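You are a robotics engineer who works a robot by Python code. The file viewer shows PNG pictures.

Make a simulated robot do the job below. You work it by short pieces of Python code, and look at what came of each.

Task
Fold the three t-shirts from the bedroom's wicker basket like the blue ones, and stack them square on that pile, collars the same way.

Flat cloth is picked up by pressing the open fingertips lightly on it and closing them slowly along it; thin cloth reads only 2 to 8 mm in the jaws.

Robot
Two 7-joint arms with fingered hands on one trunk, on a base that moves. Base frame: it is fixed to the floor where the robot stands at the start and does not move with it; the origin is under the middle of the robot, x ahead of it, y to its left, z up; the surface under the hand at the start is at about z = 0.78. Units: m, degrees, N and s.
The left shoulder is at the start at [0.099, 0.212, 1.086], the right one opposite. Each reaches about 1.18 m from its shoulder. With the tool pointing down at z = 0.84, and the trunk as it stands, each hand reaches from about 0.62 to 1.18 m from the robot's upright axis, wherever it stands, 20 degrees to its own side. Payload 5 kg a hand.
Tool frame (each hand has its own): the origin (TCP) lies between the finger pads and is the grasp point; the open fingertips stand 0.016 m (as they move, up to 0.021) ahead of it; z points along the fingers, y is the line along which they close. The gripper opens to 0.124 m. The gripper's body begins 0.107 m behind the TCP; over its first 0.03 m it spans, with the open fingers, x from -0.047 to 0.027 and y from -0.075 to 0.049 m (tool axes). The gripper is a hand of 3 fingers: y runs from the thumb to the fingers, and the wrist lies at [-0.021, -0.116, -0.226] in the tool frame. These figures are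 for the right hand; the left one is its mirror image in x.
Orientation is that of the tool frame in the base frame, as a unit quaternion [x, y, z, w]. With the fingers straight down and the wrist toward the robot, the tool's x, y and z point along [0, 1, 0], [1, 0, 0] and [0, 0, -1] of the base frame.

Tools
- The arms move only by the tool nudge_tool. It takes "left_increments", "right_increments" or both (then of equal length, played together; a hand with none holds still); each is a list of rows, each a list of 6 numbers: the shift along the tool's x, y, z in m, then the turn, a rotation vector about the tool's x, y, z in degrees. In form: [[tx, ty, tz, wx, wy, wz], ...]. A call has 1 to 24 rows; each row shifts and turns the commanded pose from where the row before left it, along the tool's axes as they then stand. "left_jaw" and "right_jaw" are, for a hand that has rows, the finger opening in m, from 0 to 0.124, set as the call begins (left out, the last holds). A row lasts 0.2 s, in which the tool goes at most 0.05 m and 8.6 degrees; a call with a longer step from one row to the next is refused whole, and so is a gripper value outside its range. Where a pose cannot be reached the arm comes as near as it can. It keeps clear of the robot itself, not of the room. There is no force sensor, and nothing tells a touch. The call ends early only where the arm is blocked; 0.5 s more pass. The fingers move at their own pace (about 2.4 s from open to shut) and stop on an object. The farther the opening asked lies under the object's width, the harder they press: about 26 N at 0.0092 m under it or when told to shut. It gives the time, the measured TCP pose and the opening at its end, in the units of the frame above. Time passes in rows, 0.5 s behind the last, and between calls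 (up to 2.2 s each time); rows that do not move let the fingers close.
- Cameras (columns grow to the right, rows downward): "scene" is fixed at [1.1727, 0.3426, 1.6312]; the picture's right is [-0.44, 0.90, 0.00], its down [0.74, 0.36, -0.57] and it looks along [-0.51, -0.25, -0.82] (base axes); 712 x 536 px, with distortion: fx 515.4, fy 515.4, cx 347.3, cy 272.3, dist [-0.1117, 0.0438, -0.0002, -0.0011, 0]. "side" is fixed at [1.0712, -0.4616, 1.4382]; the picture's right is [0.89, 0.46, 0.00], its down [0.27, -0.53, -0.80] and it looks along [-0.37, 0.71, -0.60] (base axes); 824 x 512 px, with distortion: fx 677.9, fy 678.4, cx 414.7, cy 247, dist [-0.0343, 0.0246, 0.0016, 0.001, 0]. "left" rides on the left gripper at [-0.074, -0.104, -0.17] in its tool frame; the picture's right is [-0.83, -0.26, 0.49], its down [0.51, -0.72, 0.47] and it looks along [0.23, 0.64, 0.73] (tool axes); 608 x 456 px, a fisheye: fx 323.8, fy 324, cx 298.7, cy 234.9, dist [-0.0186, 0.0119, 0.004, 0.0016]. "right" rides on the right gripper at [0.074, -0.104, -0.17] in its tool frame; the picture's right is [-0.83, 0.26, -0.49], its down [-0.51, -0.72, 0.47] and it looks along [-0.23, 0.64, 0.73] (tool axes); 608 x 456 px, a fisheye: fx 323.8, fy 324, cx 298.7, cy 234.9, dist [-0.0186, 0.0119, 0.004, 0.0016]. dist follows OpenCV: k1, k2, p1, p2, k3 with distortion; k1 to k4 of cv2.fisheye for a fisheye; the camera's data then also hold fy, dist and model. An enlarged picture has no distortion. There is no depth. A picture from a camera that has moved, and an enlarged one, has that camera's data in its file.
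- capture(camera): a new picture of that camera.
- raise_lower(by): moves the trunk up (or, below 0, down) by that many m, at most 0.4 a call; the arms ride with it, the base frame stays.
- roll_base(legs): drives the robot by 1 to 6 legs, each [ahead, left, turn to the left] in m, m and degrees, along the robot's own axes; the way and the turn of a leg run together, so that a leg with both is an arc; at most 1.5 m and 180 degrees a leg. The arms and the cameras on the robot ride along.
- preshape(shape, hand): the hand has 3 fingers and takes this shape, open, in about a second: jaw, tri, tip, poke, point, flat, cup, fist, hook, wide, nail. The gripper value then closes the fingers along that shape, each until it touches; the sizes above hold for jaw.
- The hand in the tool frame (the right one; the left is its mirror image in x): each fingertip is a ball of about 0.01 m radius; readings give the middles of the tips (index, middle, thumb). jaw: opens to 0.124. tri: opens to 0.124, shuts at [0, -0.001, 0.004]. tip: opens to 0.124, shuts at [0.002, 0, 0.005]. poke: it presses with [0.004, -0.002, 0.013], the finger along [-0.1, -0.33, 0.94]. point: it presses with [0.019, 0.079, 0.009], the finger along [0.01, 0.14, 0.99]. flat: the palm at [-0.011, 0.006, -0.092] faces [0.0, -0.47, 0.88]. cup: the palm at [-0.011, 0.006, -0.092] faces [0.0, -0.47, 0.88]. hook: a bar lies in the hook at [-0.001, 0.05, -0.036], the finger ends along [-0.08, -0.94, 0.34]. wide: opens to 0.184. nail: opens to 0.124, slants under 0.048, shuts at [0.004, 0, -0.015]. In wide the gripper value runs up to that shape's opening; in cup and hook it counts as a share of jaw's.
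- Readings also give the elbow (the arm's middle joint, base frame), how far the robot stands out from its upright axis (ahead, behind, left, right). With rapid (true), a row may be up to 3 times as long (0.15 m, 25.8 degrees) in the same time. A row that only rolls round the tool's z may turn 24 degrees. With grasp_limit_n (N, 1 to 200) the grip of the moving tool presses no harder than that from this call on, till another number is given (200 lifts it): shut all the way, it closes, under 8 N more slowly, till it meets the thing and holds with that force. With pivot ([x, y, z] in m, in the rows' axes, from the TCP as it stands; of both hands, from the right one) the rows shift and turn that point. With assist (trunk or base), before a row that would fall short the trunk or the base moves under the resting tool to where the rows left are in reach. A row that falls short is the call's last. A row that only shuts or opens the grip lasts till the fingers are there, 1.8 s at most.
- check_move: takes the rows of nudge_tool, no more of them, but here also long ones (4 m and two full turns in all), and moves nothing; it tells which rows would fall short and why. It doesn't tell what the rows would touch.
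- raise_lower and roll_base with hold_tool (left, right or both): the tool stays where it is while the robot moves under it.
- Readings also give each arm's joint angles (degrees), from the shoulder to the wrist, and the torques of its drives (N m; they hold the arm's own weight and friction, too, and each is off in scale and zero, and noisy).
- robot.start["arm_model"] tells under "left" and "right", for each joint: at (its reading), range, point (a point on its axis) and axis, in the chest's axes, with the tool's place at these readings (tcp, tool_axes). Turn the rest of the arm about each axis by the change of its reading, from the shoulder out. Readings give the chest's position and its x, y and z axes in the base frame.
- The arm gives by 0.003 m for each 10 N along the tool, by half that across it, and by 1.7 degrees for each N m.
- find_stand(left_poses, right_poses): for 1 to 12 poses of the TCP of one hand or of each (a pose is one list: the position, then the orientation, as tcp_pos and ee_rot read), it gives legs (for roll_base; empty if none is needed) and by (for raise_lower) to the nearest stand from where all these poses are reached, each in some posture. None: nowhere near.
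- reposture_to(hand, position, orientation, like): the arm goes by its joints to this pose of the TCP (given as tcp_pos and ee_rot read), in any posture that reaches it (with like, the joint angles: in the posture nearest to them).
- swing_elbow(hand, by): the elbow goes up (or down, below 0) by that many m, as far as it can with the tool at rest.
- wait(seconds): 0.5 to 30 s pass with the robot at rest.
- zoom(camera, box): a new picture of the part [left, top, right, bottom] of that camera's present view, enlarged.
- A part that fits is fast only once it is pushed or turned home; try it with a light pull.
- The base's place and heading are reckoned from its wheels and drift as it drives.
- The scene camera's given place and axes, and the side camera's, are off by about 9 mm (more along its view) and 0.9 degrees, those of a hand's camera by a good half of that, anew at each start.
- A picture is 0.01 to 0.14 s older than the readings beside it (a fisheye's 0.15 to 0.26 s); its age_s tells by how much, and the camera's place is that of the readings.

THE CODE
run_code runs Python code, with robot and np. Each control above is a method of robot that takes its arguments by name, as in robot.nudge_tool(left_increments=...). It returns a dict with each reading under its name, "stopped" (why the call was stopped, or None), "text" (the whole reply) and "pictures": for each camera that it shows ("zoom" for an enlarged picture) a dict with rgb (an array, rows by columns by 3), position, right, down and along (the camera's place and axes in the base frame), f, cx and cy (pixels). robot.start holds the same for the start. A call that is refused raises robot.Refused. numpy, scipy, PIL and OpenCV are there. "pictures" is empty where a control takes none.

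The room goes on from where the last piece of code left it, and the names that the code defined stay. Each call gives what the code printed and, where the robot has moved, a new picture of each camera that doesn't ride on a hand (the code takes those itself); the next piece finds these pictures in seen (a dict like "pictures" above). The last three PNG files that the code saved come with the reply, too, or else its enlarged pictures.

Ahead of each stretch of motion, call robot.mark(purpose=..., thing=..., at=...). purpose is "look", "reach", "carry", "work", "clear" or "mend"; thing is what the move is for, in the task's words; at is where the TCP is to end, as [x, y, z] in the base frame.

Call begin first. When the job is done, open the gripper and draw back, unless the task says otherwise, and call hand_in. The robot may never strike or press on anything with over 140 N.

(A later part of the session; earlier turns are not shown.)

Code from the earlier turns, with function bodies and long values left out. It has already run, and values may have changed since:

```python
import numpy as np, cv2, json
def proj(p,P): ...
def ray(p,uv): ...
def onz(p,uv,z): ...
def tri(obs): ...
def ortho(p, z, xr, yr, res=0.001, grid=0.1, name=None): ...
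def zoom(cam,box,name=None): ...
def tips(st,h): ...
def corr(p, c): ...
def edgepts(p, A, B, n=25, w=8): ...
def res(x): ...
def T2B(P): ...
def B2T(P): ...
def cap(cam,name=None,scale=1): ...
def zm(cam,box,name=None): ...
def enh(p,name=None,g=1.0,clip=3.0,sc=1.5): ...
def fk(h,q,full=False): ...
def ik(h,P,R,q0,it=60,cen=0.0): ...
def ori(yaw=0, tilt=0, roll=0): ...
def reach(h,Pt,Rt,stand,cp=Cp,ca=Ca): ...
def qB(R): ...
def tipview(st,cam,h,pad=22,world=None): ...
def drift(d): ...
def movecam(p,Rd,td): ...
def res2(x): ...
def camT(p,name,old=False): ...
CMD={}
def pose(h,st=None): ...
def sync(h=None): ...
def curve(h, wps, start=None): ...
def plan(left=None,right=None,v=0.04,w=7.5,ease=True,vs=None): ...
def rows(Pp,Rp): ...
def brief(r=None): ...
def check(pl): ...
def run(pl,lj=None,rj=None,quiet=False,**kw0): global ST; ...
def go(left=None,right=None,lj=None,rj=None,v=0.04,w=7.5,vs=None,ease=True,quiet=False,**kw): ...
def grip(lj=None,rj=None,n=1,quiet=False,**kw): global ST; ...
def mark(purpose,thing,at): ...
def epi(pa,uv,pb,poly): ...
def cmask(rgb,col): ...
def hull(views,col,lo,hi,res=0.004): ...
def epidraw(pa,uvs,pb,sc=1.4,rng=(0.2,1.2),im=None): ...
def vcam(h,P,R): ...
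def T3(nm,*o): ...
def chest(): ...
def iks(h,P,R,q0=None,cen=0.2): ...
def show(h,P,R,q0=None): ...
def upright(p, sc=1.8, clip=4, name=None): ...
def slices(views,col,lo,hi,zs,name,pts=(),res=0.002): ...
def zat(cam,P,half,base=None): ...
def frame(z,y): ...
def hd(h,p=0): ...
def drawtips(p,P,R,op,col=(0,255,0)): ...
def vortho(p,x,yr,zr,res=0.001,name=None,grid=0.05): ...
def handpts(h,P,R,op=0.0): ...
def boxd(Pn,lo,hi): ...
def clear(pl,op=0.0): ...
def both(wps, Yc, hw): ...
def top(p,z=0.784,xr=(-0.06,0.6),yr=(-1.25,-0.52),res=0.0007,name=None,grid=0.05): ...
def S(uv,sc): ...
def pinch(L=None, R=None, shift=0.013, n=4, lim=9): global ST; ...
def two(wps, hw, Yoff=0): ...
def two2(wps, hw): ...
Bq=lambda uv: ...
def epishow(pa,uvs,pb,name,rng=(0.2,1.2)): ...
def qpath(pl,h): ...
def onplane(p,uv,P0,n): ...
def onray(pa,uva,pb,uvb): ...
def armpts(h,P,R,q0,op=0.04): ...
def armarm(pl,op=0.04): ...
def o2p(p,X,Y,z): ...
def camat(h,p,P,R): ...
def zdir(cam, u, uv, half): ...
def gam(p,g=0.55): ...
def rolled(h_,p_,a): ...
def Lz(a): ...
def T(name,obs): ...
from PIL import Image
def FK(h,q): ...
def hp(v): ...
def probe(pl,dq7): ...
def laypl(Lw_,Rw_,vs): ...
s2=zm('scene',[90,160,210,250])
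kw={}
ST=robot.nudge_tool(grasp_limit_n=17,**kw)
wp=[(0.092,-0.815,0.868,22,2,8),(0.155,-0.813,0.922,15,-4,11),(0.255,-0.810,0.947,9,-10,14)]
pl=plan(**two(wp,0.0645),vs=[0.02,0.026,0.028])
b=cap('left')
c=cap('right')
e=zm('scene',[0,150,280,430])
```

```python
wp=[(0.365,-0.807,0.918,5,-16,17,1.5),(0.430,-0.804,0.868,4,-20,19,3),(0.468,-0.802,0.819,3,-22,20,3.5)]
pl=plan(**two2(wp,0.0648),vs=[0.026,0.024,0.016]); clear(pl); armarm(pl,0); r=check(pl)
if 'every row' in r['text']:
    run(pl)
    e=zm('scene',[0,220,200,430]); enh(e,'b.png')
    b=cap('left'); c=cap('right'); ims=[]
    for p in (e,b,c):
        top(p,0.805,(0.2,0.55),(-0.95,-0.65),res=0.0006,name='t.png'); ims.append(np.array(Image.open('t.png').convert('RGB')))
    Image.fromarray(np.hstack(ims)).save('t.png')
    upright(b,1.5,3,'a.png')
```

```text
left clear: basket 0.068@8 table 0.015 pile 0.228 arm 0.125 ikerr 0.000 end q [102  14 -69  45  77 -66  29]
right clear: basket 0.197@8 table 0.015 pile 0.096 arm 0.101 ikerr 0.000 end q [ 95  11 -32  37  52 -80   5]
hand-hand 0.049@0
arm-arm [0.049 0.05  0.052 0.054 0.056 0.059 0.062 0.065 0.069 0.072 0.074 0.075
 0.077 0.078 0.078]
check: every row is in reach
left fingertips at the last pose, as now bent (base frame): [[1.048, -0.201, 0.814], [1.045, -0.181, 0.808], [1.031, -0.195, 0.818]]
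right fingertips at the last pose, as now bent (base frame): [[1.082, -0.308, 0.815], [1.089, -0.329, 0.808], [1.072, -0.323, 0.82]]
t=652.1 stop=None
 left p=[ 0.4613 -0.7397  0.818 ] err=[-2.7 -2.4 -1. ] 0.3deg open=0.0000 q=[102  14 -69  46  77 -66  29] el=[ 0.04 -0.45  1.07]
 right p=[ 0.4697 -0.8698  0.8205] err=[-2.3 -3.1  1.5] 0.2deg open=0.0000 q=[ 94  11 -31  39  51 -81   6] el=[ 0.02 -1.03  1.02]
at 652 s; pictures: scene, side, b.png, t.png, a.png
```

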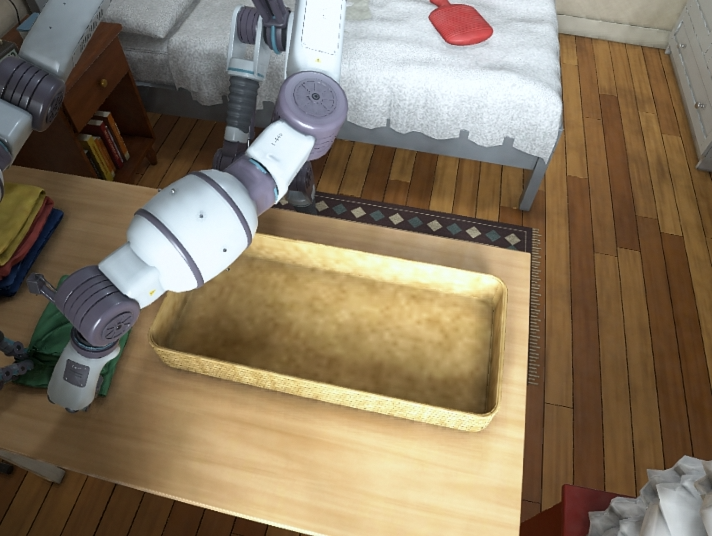

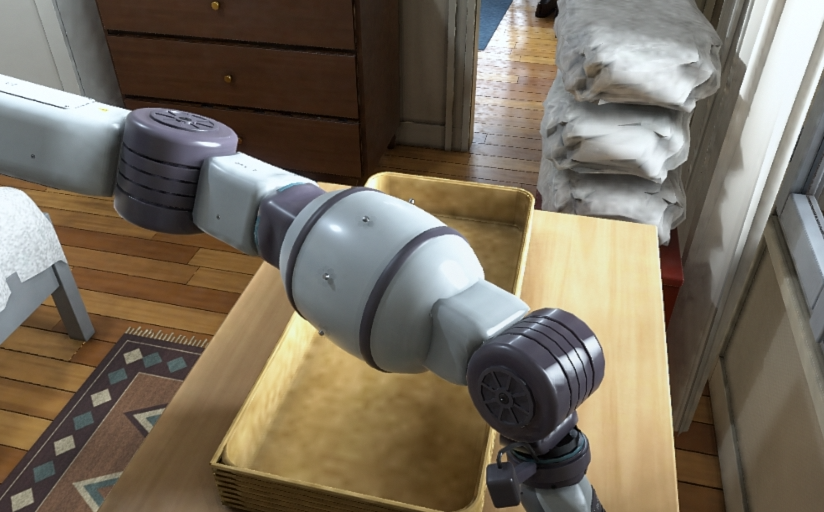

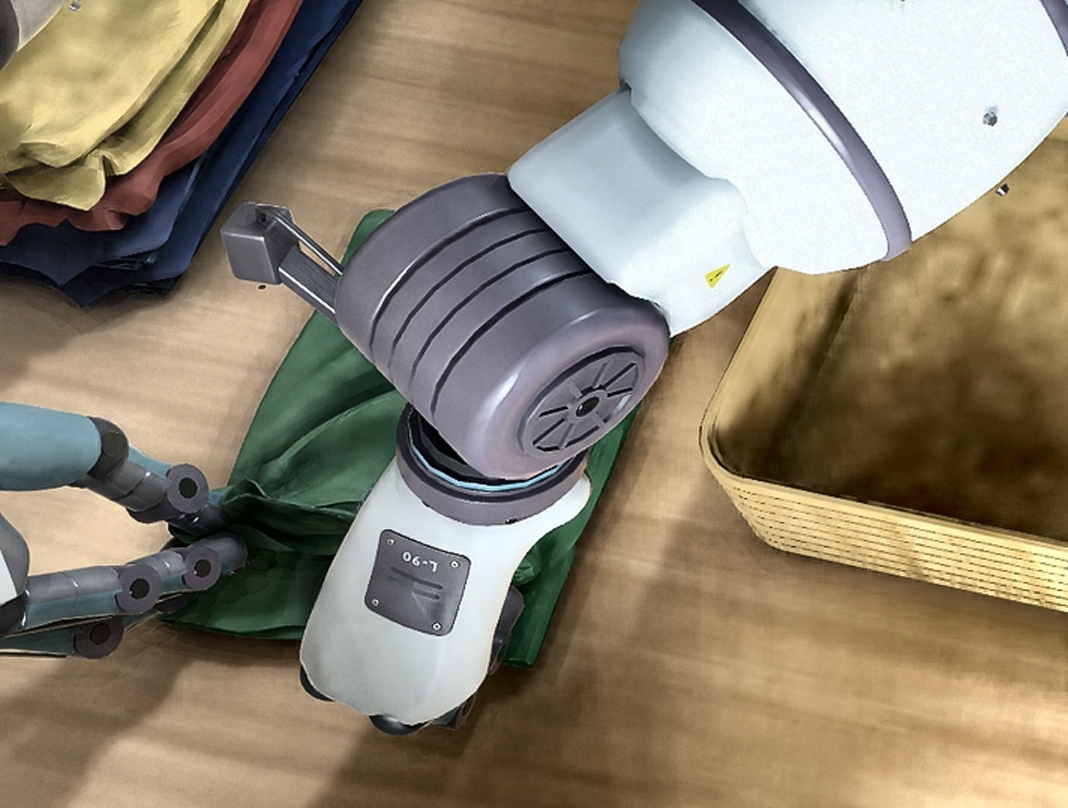

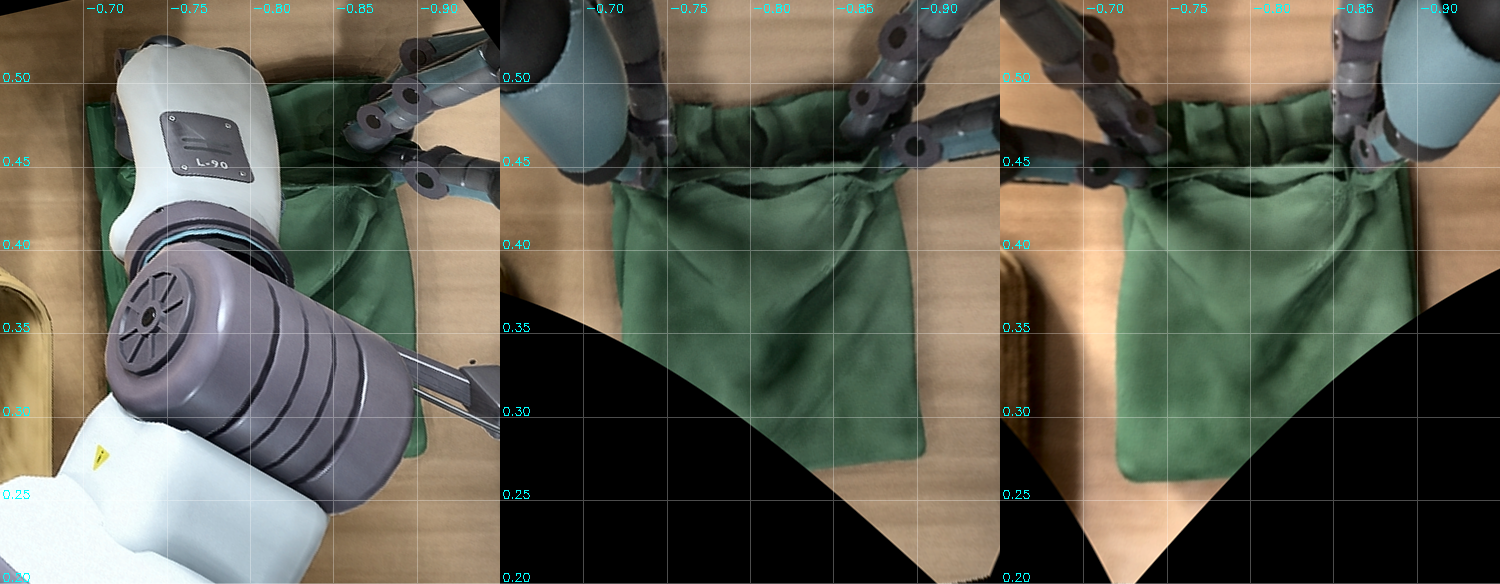

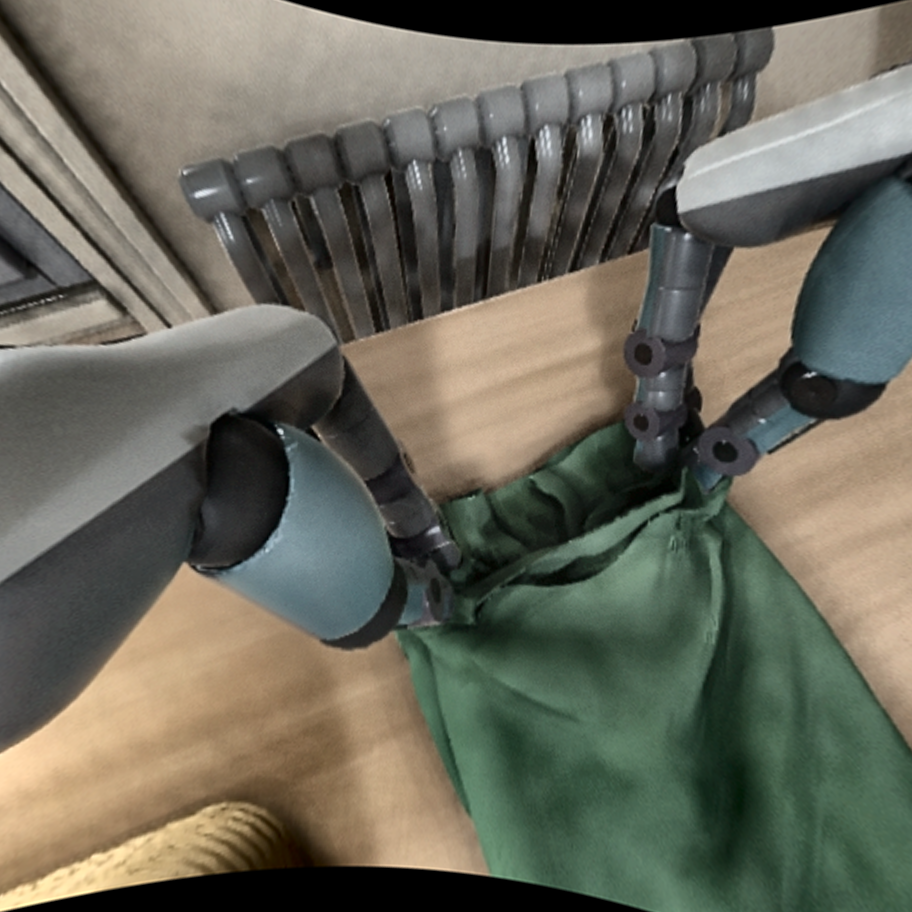

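```python
wp=[(0.494,-0.8005,0.819,3,-20,19,3.5),(0.503,-0.800,0.830,4,-15,17,3.5),(0.492,-0.801,0.858,5,-8,14,3.5)]
pl=plan(**two2(wp,0.066),vs=[0.0055,0.008,0.014]); clear(pl,0.05); r=check(pl)
if 'every row' in r['text']:
    mark('clear','green t-shirt: let go of the shoulders',(0.49,-0.735,0.858))
    run(pl,lj=0.048,rj=0.048)
    e=zm('scene',[0,220,200,430]); enh(e,'b.png')
    b=cap('left'); c=cap('right'); ims=[]
    for p in (e,b,c):
        top(p,0.80,(0.2,0.55),(-0.95,-0.65),res=0.0006,name='t.png'); ims.append(np.array(Image.open('t.png').convert('RGB')))
    Image.fromarray(np.hstack(ims)).save('t.png')
    upright(b,1.5,3,'a.png')
```

```text
left clear: basket 0.061@0 table 0.006 pile 0.253 arm 0.125 ikerr 0.000 end q [105  18 -74  57  65 -60  40]
right clear: basket 0.210@0 table 0.006 pile 0.110 arm 0.149 ikerr 0.000 end q [ 91  14 -33  54  45 -74  12]
hand-hand 0.041@11
check: every row is in reach
left fingertips at the last pose, as now bent (base frame): [[1.072, -0.192, 0.853], [1.069, -0.172, 0.85], [1.055, -0.187, 0.854]]
right fingertips at the last pose, as now bent (base frame): [[1.108, -0.303, 0.854], [1.115, -0.324, 0.85], [1.095, -0.317, 0.857]]
t=654.9 stop=None
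 left p=[ 0.4857 -0.7361  0.8554] err=[-2.3 -1.  -2.6] 0.4deg open=0.0463 q=[104  19 -74  58  65 -60  41] el=[ 0.03 -0.42  1.09]
 right p=[ 0.4939 -0.868   0.8597] err=[-2.2 -1.2  1.7] 0.2deg open=0.0457 q=[ 90  14 -32  55  45 -74  12] el=[ 0.   -1.06  1.  ]
at 655 s; pictures: scene, side, b.png, t.png, a.png
```

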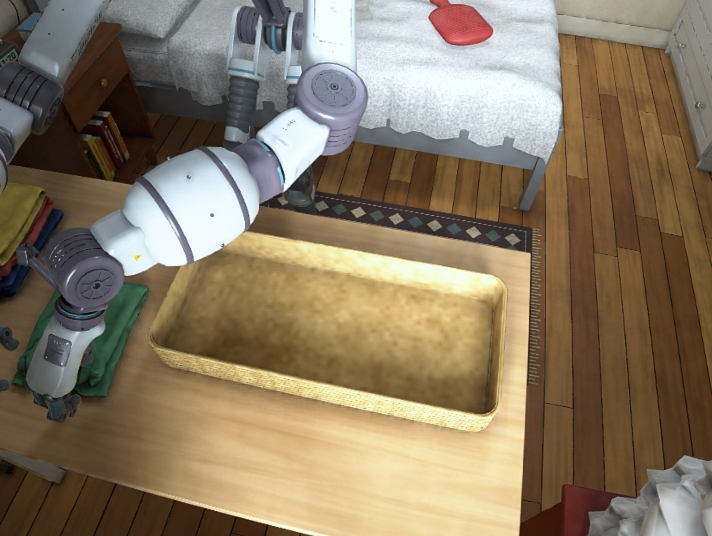

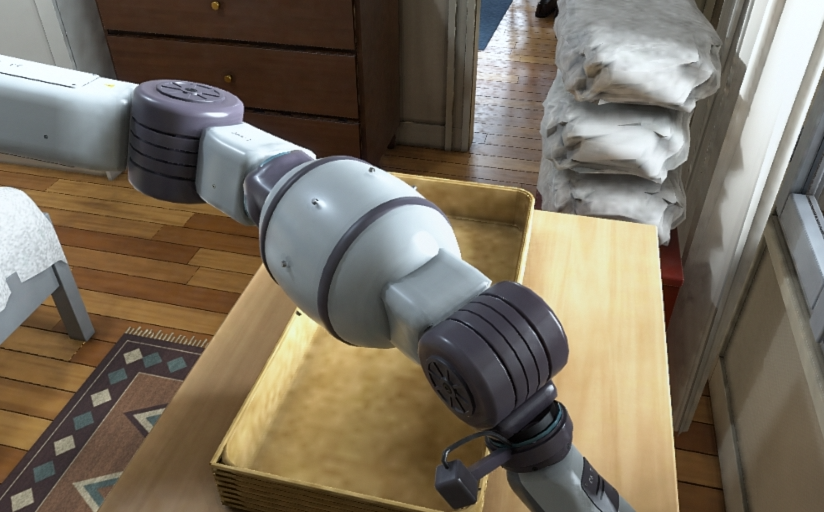

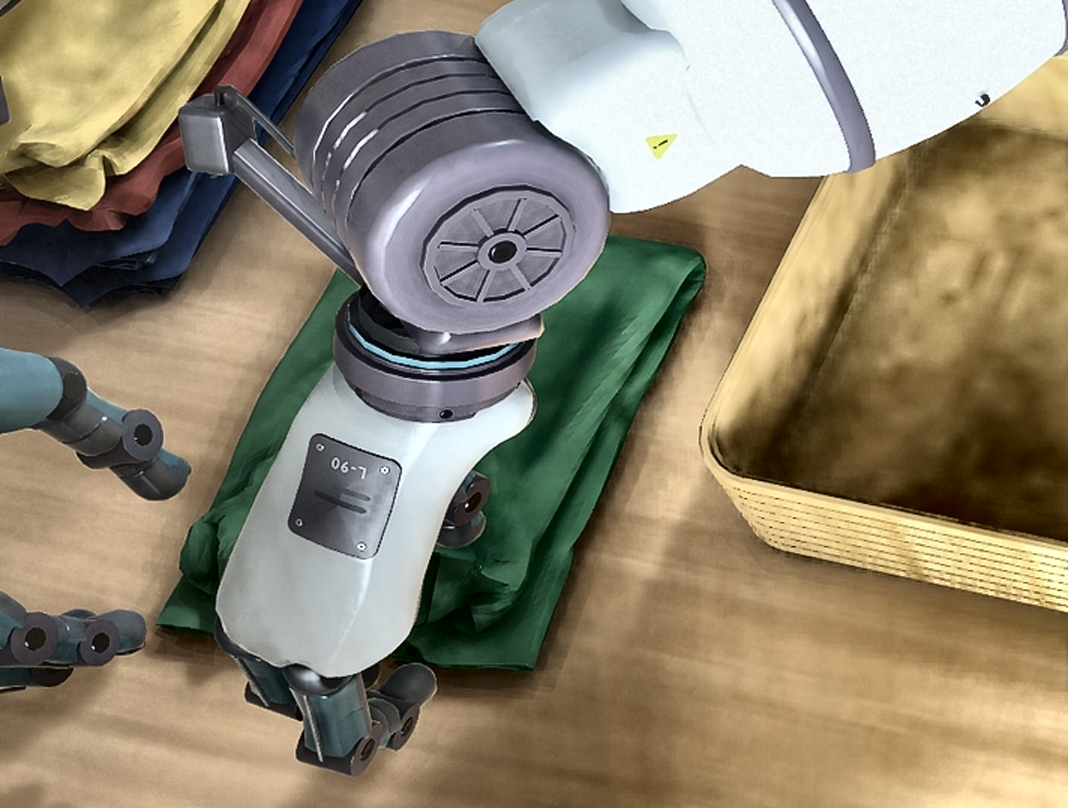

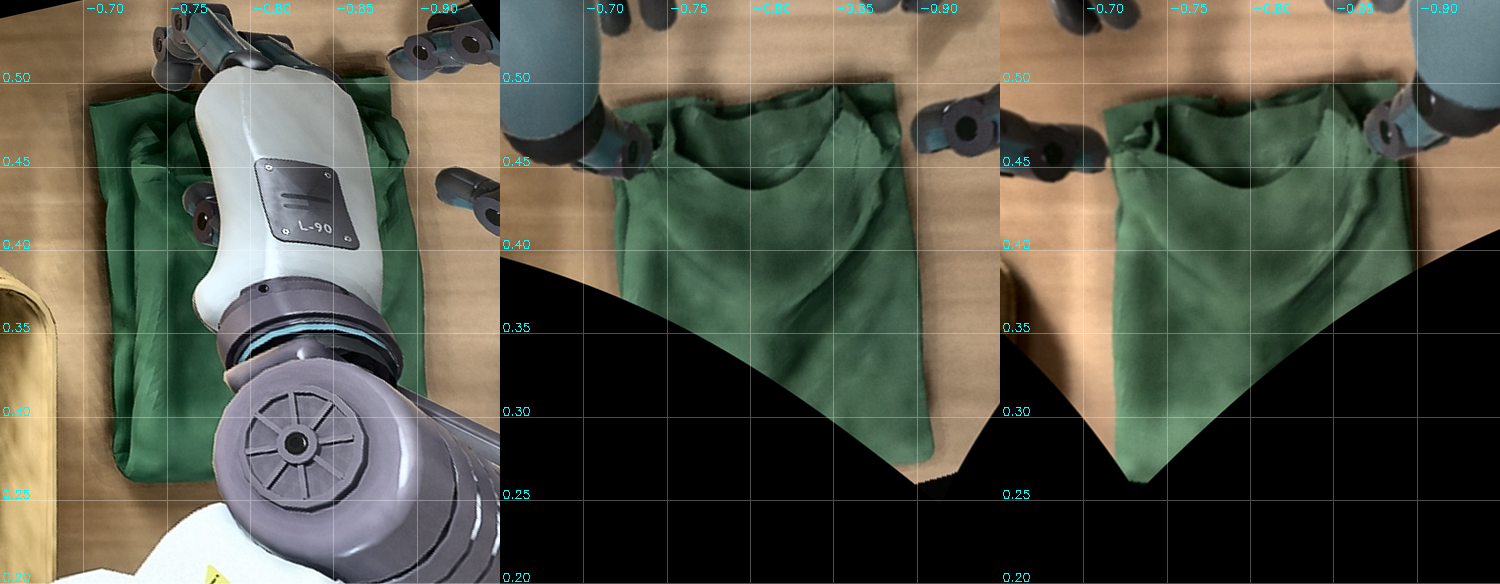

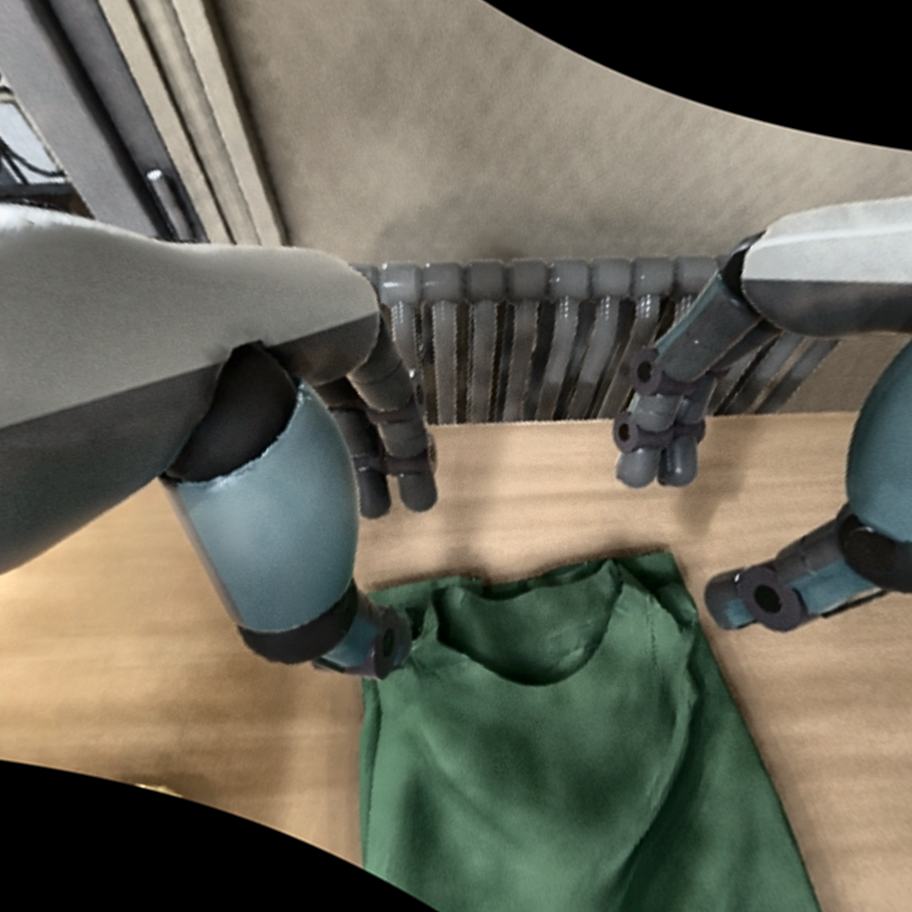

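```python
wp=[(0.477,-0.803,0.83,5,-5,12,4.5),(0.475,-0.803,0.797,5,-4,12,4.5)]
pl=plan(**two2(wp,0.067),vs=[0.012,0.01]); clear(pl,0.06); r=check(pl)
if 'every row' in r['text']:
    mark('reach','folded green t-shirt: collar end',(0.47,-0.736,0.797))
    run(pl,lj=0.06,rj=0.06)
    e=zm('scene',[0,300,150,430]); enh(e,'b.png')
    b=cap('left'); c=cap('right'); upright(b,1.4,3,'a.png'); upright(c,1.4,3,'c.png')
    for h_ in ('left','right'): print((pose(h_)[0]+pose(h_)[1].apply(np.array(ST[h_+'_fingertips']))).round(3))
```

```text
left clear: basket 0.054@8 table -0.004 pile 0.216 arm 0.093 ikerr 0.000 end q [101  21 -77  63  56 -55  50]
right clear: basket 0.210@8 table -0.004 pile 0.064 arm 0.103 ikerr 0.000 end q [ 84  16 -33  60  42 -68  12]
hand-hand 0.029@8
check: every row is in reach
left fingertips at the last pose, as now bent (base frame): [[1.084, -0.193, 0.791], [1.078, -0.17, 0.786], [1.015, -0.2, 0.795]]
right fingertips at the last pose, as now bent (base frame): [[1.118, -0.298, 0.793], [1.126, -0.32, 0.788], [1.058, -0.333, 0.797]]
t=657.0 stop=None
 left p=[ 0.4686 -0.7377  0.8002] err=[-1.1 -1.5  3.2] 0.5deg open=0.0589 q=[101  21 -78  64  56 -55  50] el=[ 0.02 -0.4   1.06]
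 right p=[ 0.4781 -0.8723  0.8021] err=[-2.1 -2.5  5.1] 0.4deg open=0.0594 q=[ 84  17 -34  61  42 -69  13] el=[-0.02 -1.08  0.95]
[[ 0.507 -0.748  0.795]
 [ 0.507 -0.725  0.791]
 [ 0.427 -0.737  0.798]]
[[ 0.515 -0.857  0.796]
 [ 0.519 -0.88   0.792]
 [ 0.438 -0.879  0.802]]
at 657 s; pictures: scene, side, b.png, a.png, c.png
```

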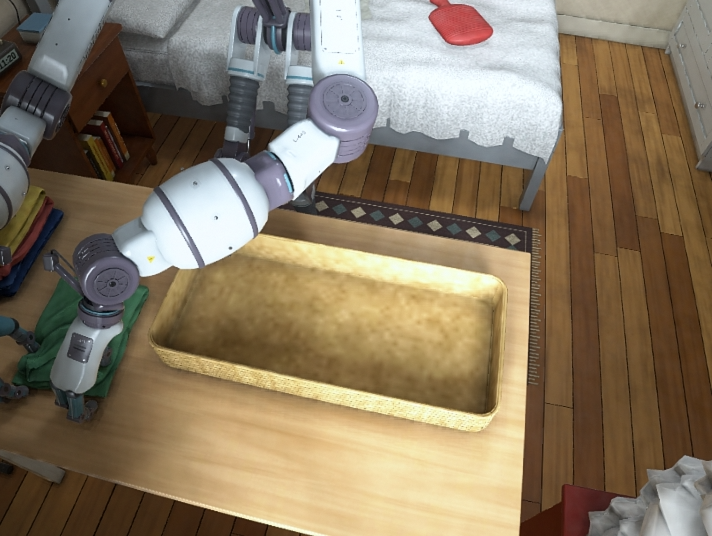

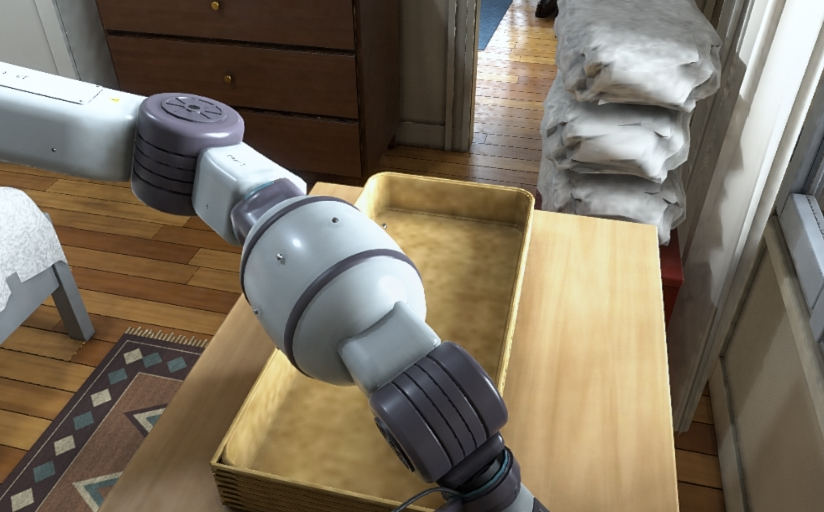

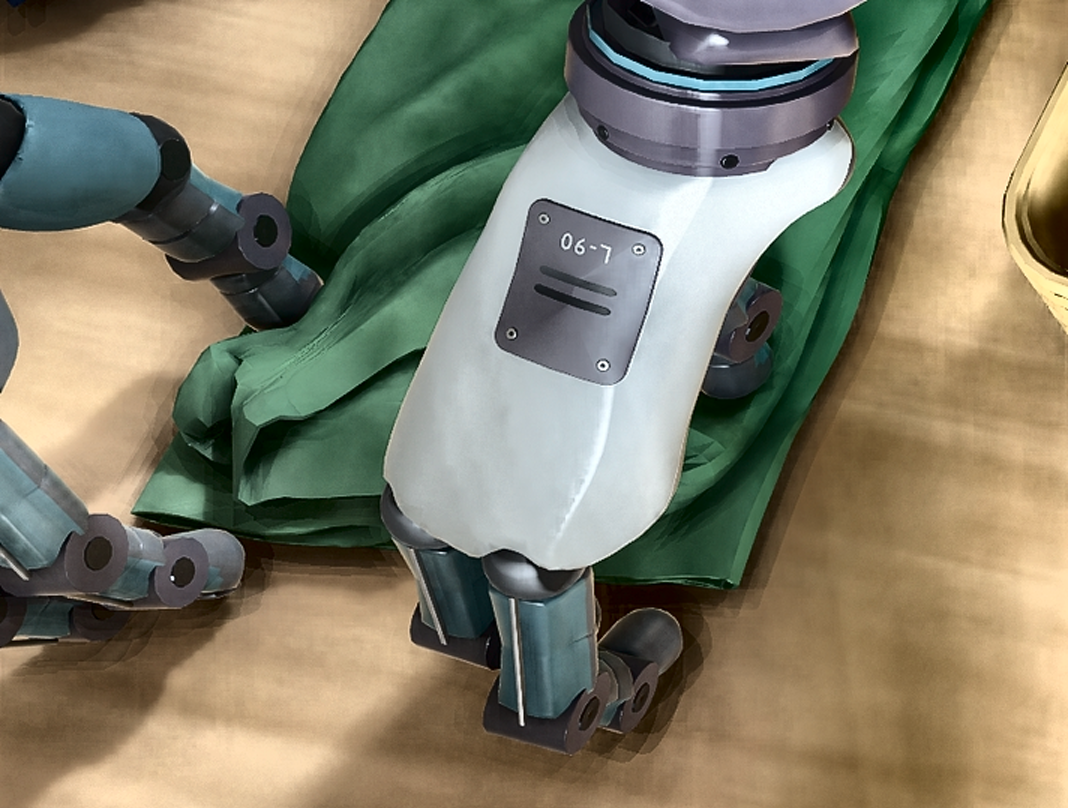

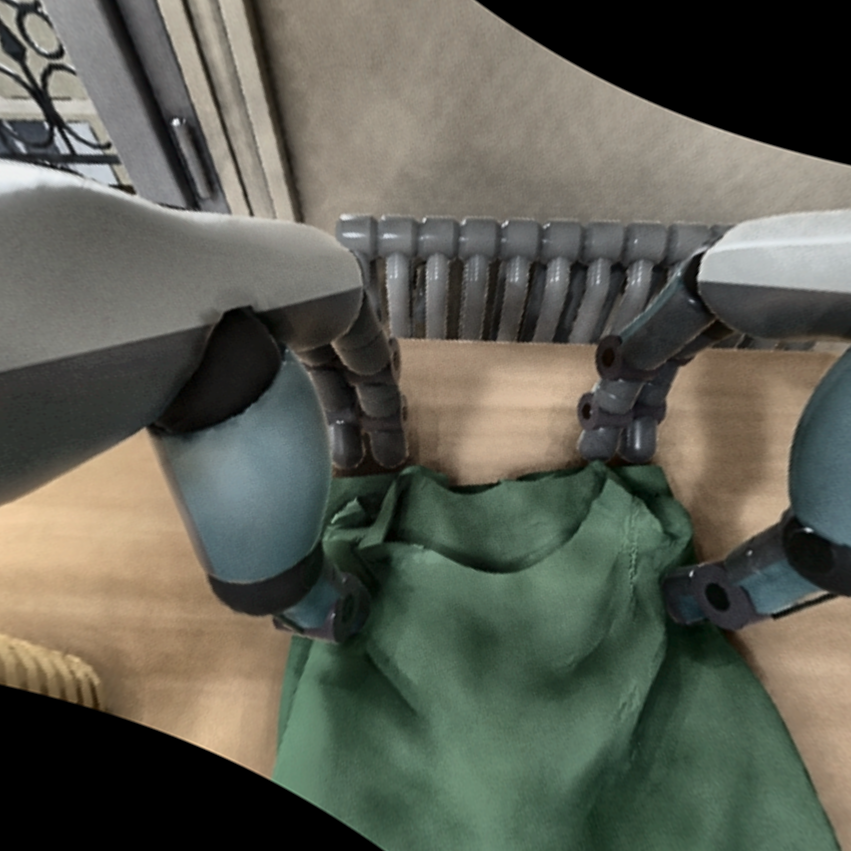

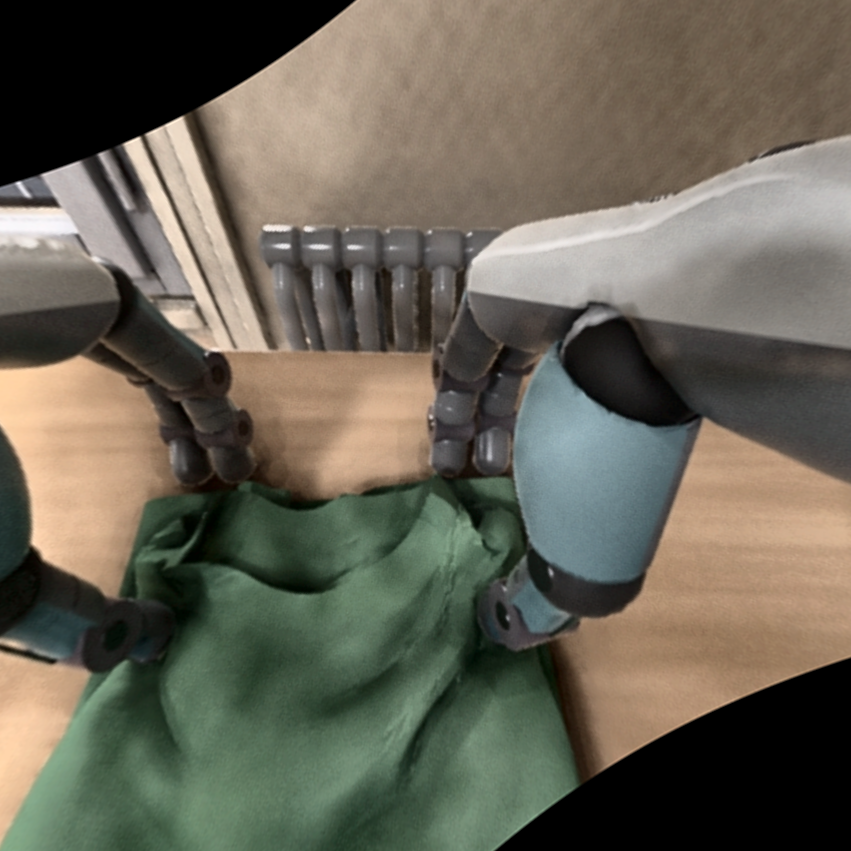

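```python
pinch(L=-0.018,R=-0.018,n=6,lim=13)
e=zm('scene',[0,300,150,430]); enh(e,'b.png')
b=cap('left'); c=cap('right'); upright(b,1.4,3,'a.png'); upright(c,1.4,3,'c.png')
print(ST['left_fingertips'],ST['right_fingertips'],CMD['left'][0],CMD['right'][0])
```

```text
t=659.2 stop=None
 left p=[ 0.4506 -0.739   0.8017] err=[-1.1 -3.2  4.7] 0.3deg open=0.0080 q=[100  23 -77  68  55 -57  52] el=[ 0.01 -0.39  1.05]
 right p=[ 0.4603 -0.8747  0.8019] err=[-2.3 -1.7  4.9] 0.4deg open=0.0052 q=[ 82  18 -34  65  42 -70  15] el=[-0.04 -1.09  0.94]
[[-0.0093, 0.0082, 0.0059], [0.0167, 0.0157, 0.0046], [0.0002, -0.0222, 0.0037]] [[0.0082, 0.0088, 0.0061], [-0.0161, 0.0116, 0.0045], [0.0007, -0.0197, 0.0031]] [ 0.45174811 -0.73578782  0.797     ] [ 0.46254868 -0.87302208  0.797     ]
at 661 s; pictures: scene, side, b.png, a.png, c.png
```

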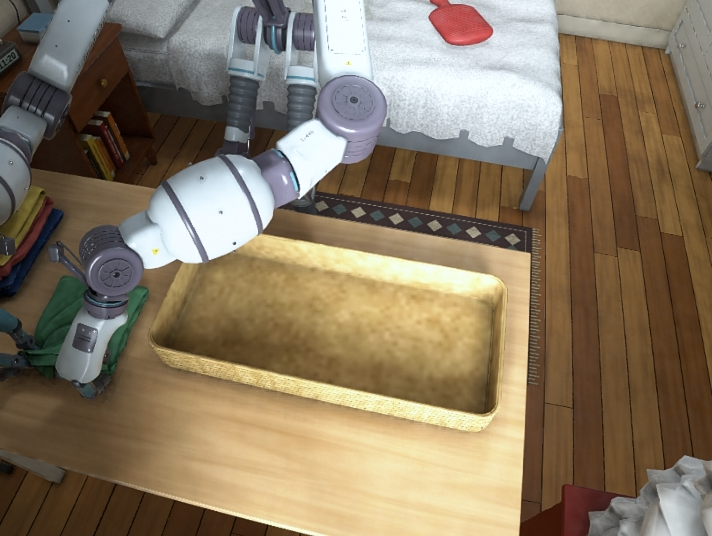

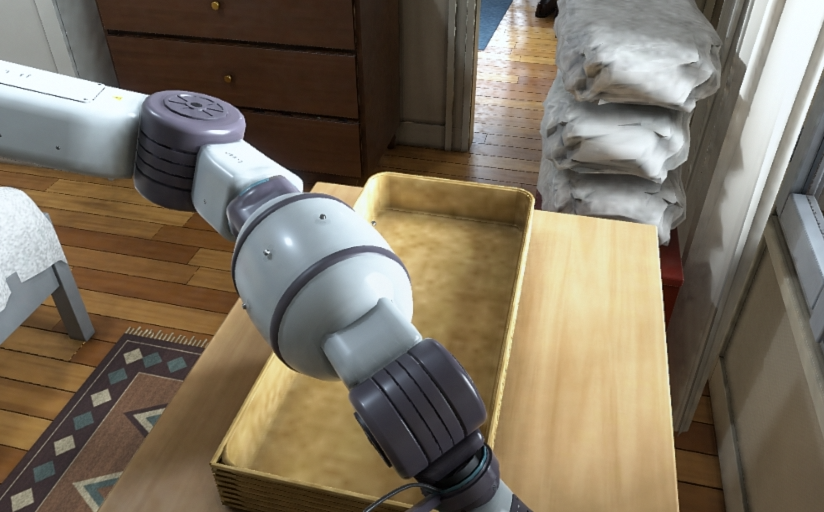

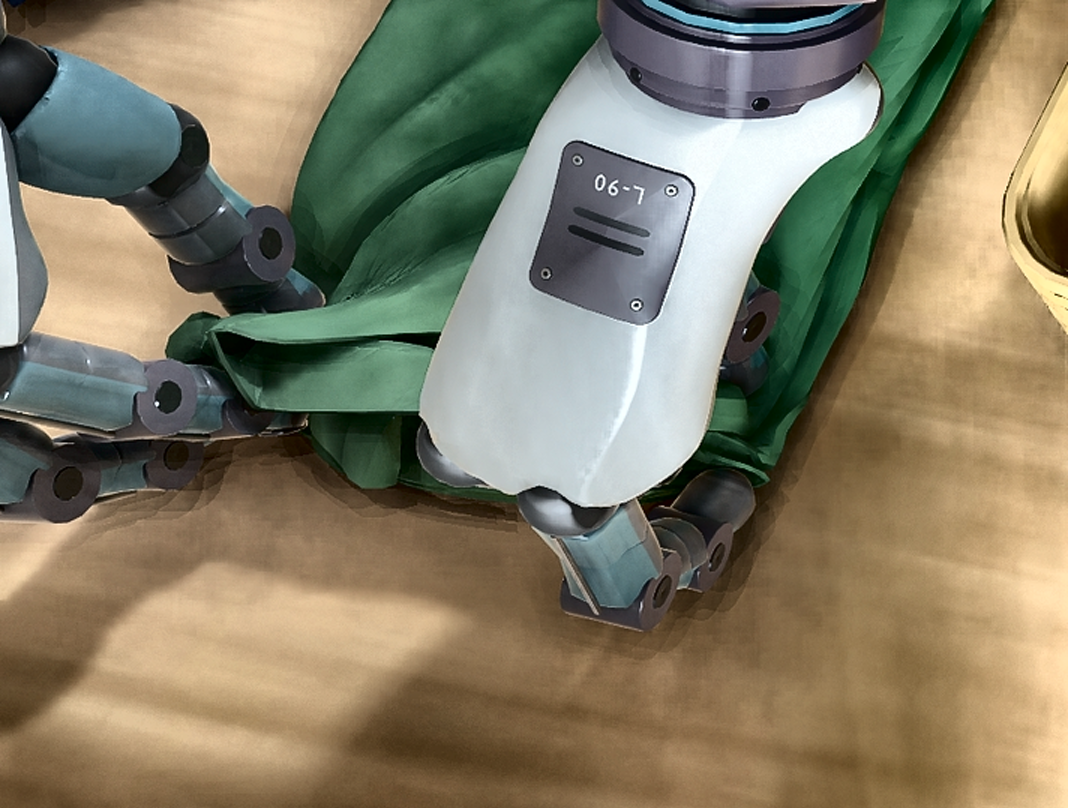

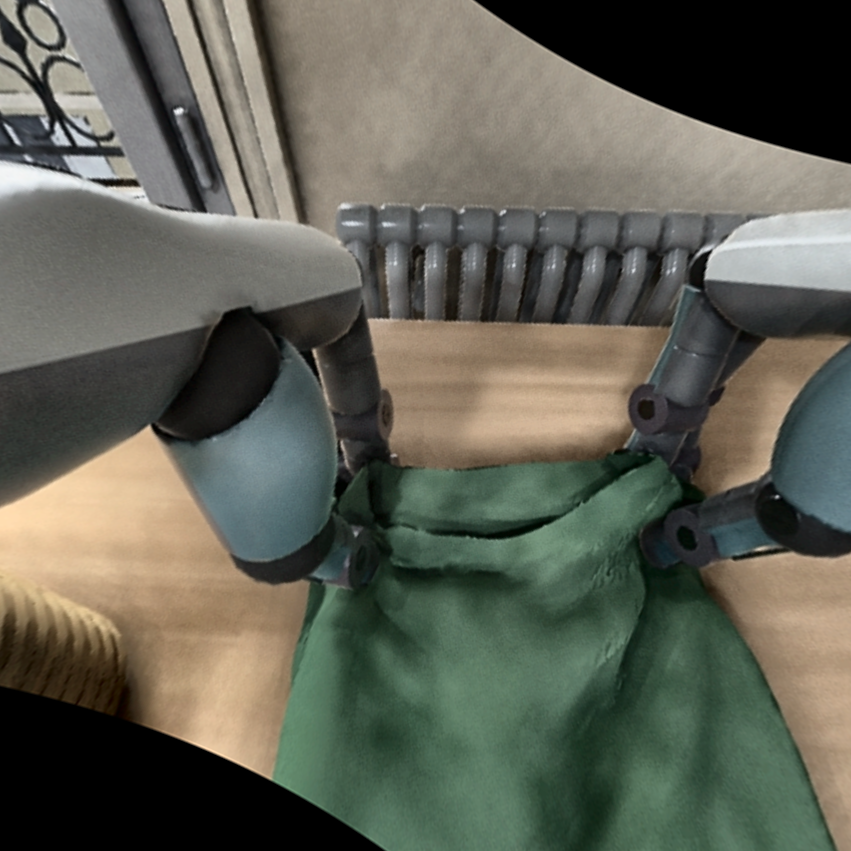

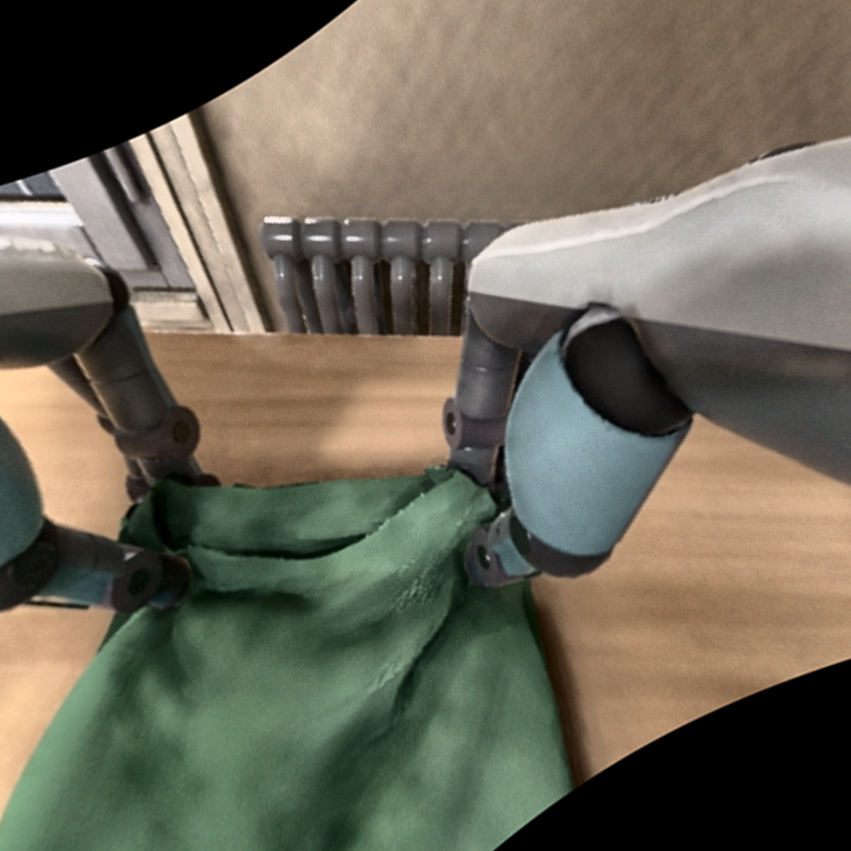

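```python
kw={}
for h_ in ('left','right'):
    P,R=CMD[h_]; up=R.inv().apply([0,0,0.0018]); kw[h_+'_increments']=[list(up)+[0,0,0]]*3+[[0]*6]; kw[h_+'_jaw']=0.0; CMD[h_]=(P+[0,0,0.0054],R)
mark('carry','folded green t-shirt: onto the pile',(0.32,-1.016,0.91))
ST=robot.nudge_tool(grasp_limit_n=16,**kw); brief()
wp=[(0.44,-0.805,0.865,5,-4,14,4),(0.39,-0.808,0.965,6,-3,16,3),(0.315,-0.825,1.08,8,-2,17,2)]
pl=plan(**two2(wp,0.069),vs=[0.018,0.028,0.032]); clear(pl); r=check(pl)
if 'every row' in r['text']:
    run(pl)
    e=zm('scene',[0,60,260,330]); enh(e,'b.png')
    b=cap('left'); c=cap('right'); ub=upright(b,1.4,3,'a.png'); s=cap('side')
    enh(s,'c.png')
```

```text
t=662.4 stop=None
 left p=[ 0.4502 -0.7373  0.8027] err=[-1.6 -1.5  0.3] 0.3deg open=0.0001 q=[100  23 -77  68  54 -57  52] el=[ 0.01 -0.38  1.05]
 right p=[ 0.4599 -0.8743  0.805 ] err=[-2.6 -1.3  2.6] 0.4deg open=0.0000 q=[ 82  19 -34  66  42 -70  15] el=[-0.04 -1.09  0.94]
left clear: basket 0.053@0 table 0.003 pile 0.219 arm 0.098 ikerr 0.000 end q [113  34 -69  99  65 -76  62]
right clear: basket 0.206@5 table 0.003 pile 0.068 arm 0.095 ikerr 0.000 end q [ 86  28 -24  99  53 -98  32]
hand-hand 0.033@0
check: every row is in reach
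left fingertips at the last pose, as now bent (base frame): [[0.905, -0.258, 1.077], [0.904, -0.233, 1.07], [0.882, -0.252, 1.076]]
right fingertips at the last pose, as now bent (base frame): [[0.938, -0.37, 1.078], [0.947, -0.391, 1.072], [0.921, -0.387, 1.077]]
t=665.9 stop=None
 left p=[ 0.3112 -0.758   1.0797] err=[-1.4 -2.  -0.3] 0.2deg open=0.0001 q=[113  34 -69 100  65 -75  63] el=[-0.01 -0.29  1.16]
 right p=[ 0.3152 -0.8956  1.0803] err=[-2.2 -1.6  0.3] 0.4deg open=0.0000 q=[ 86  28 -24  99  53 -98  32] el=[-0.05 -1.18  0.99]
at 667 s; pictures: scene, side, b.png, a.png, c.png
```

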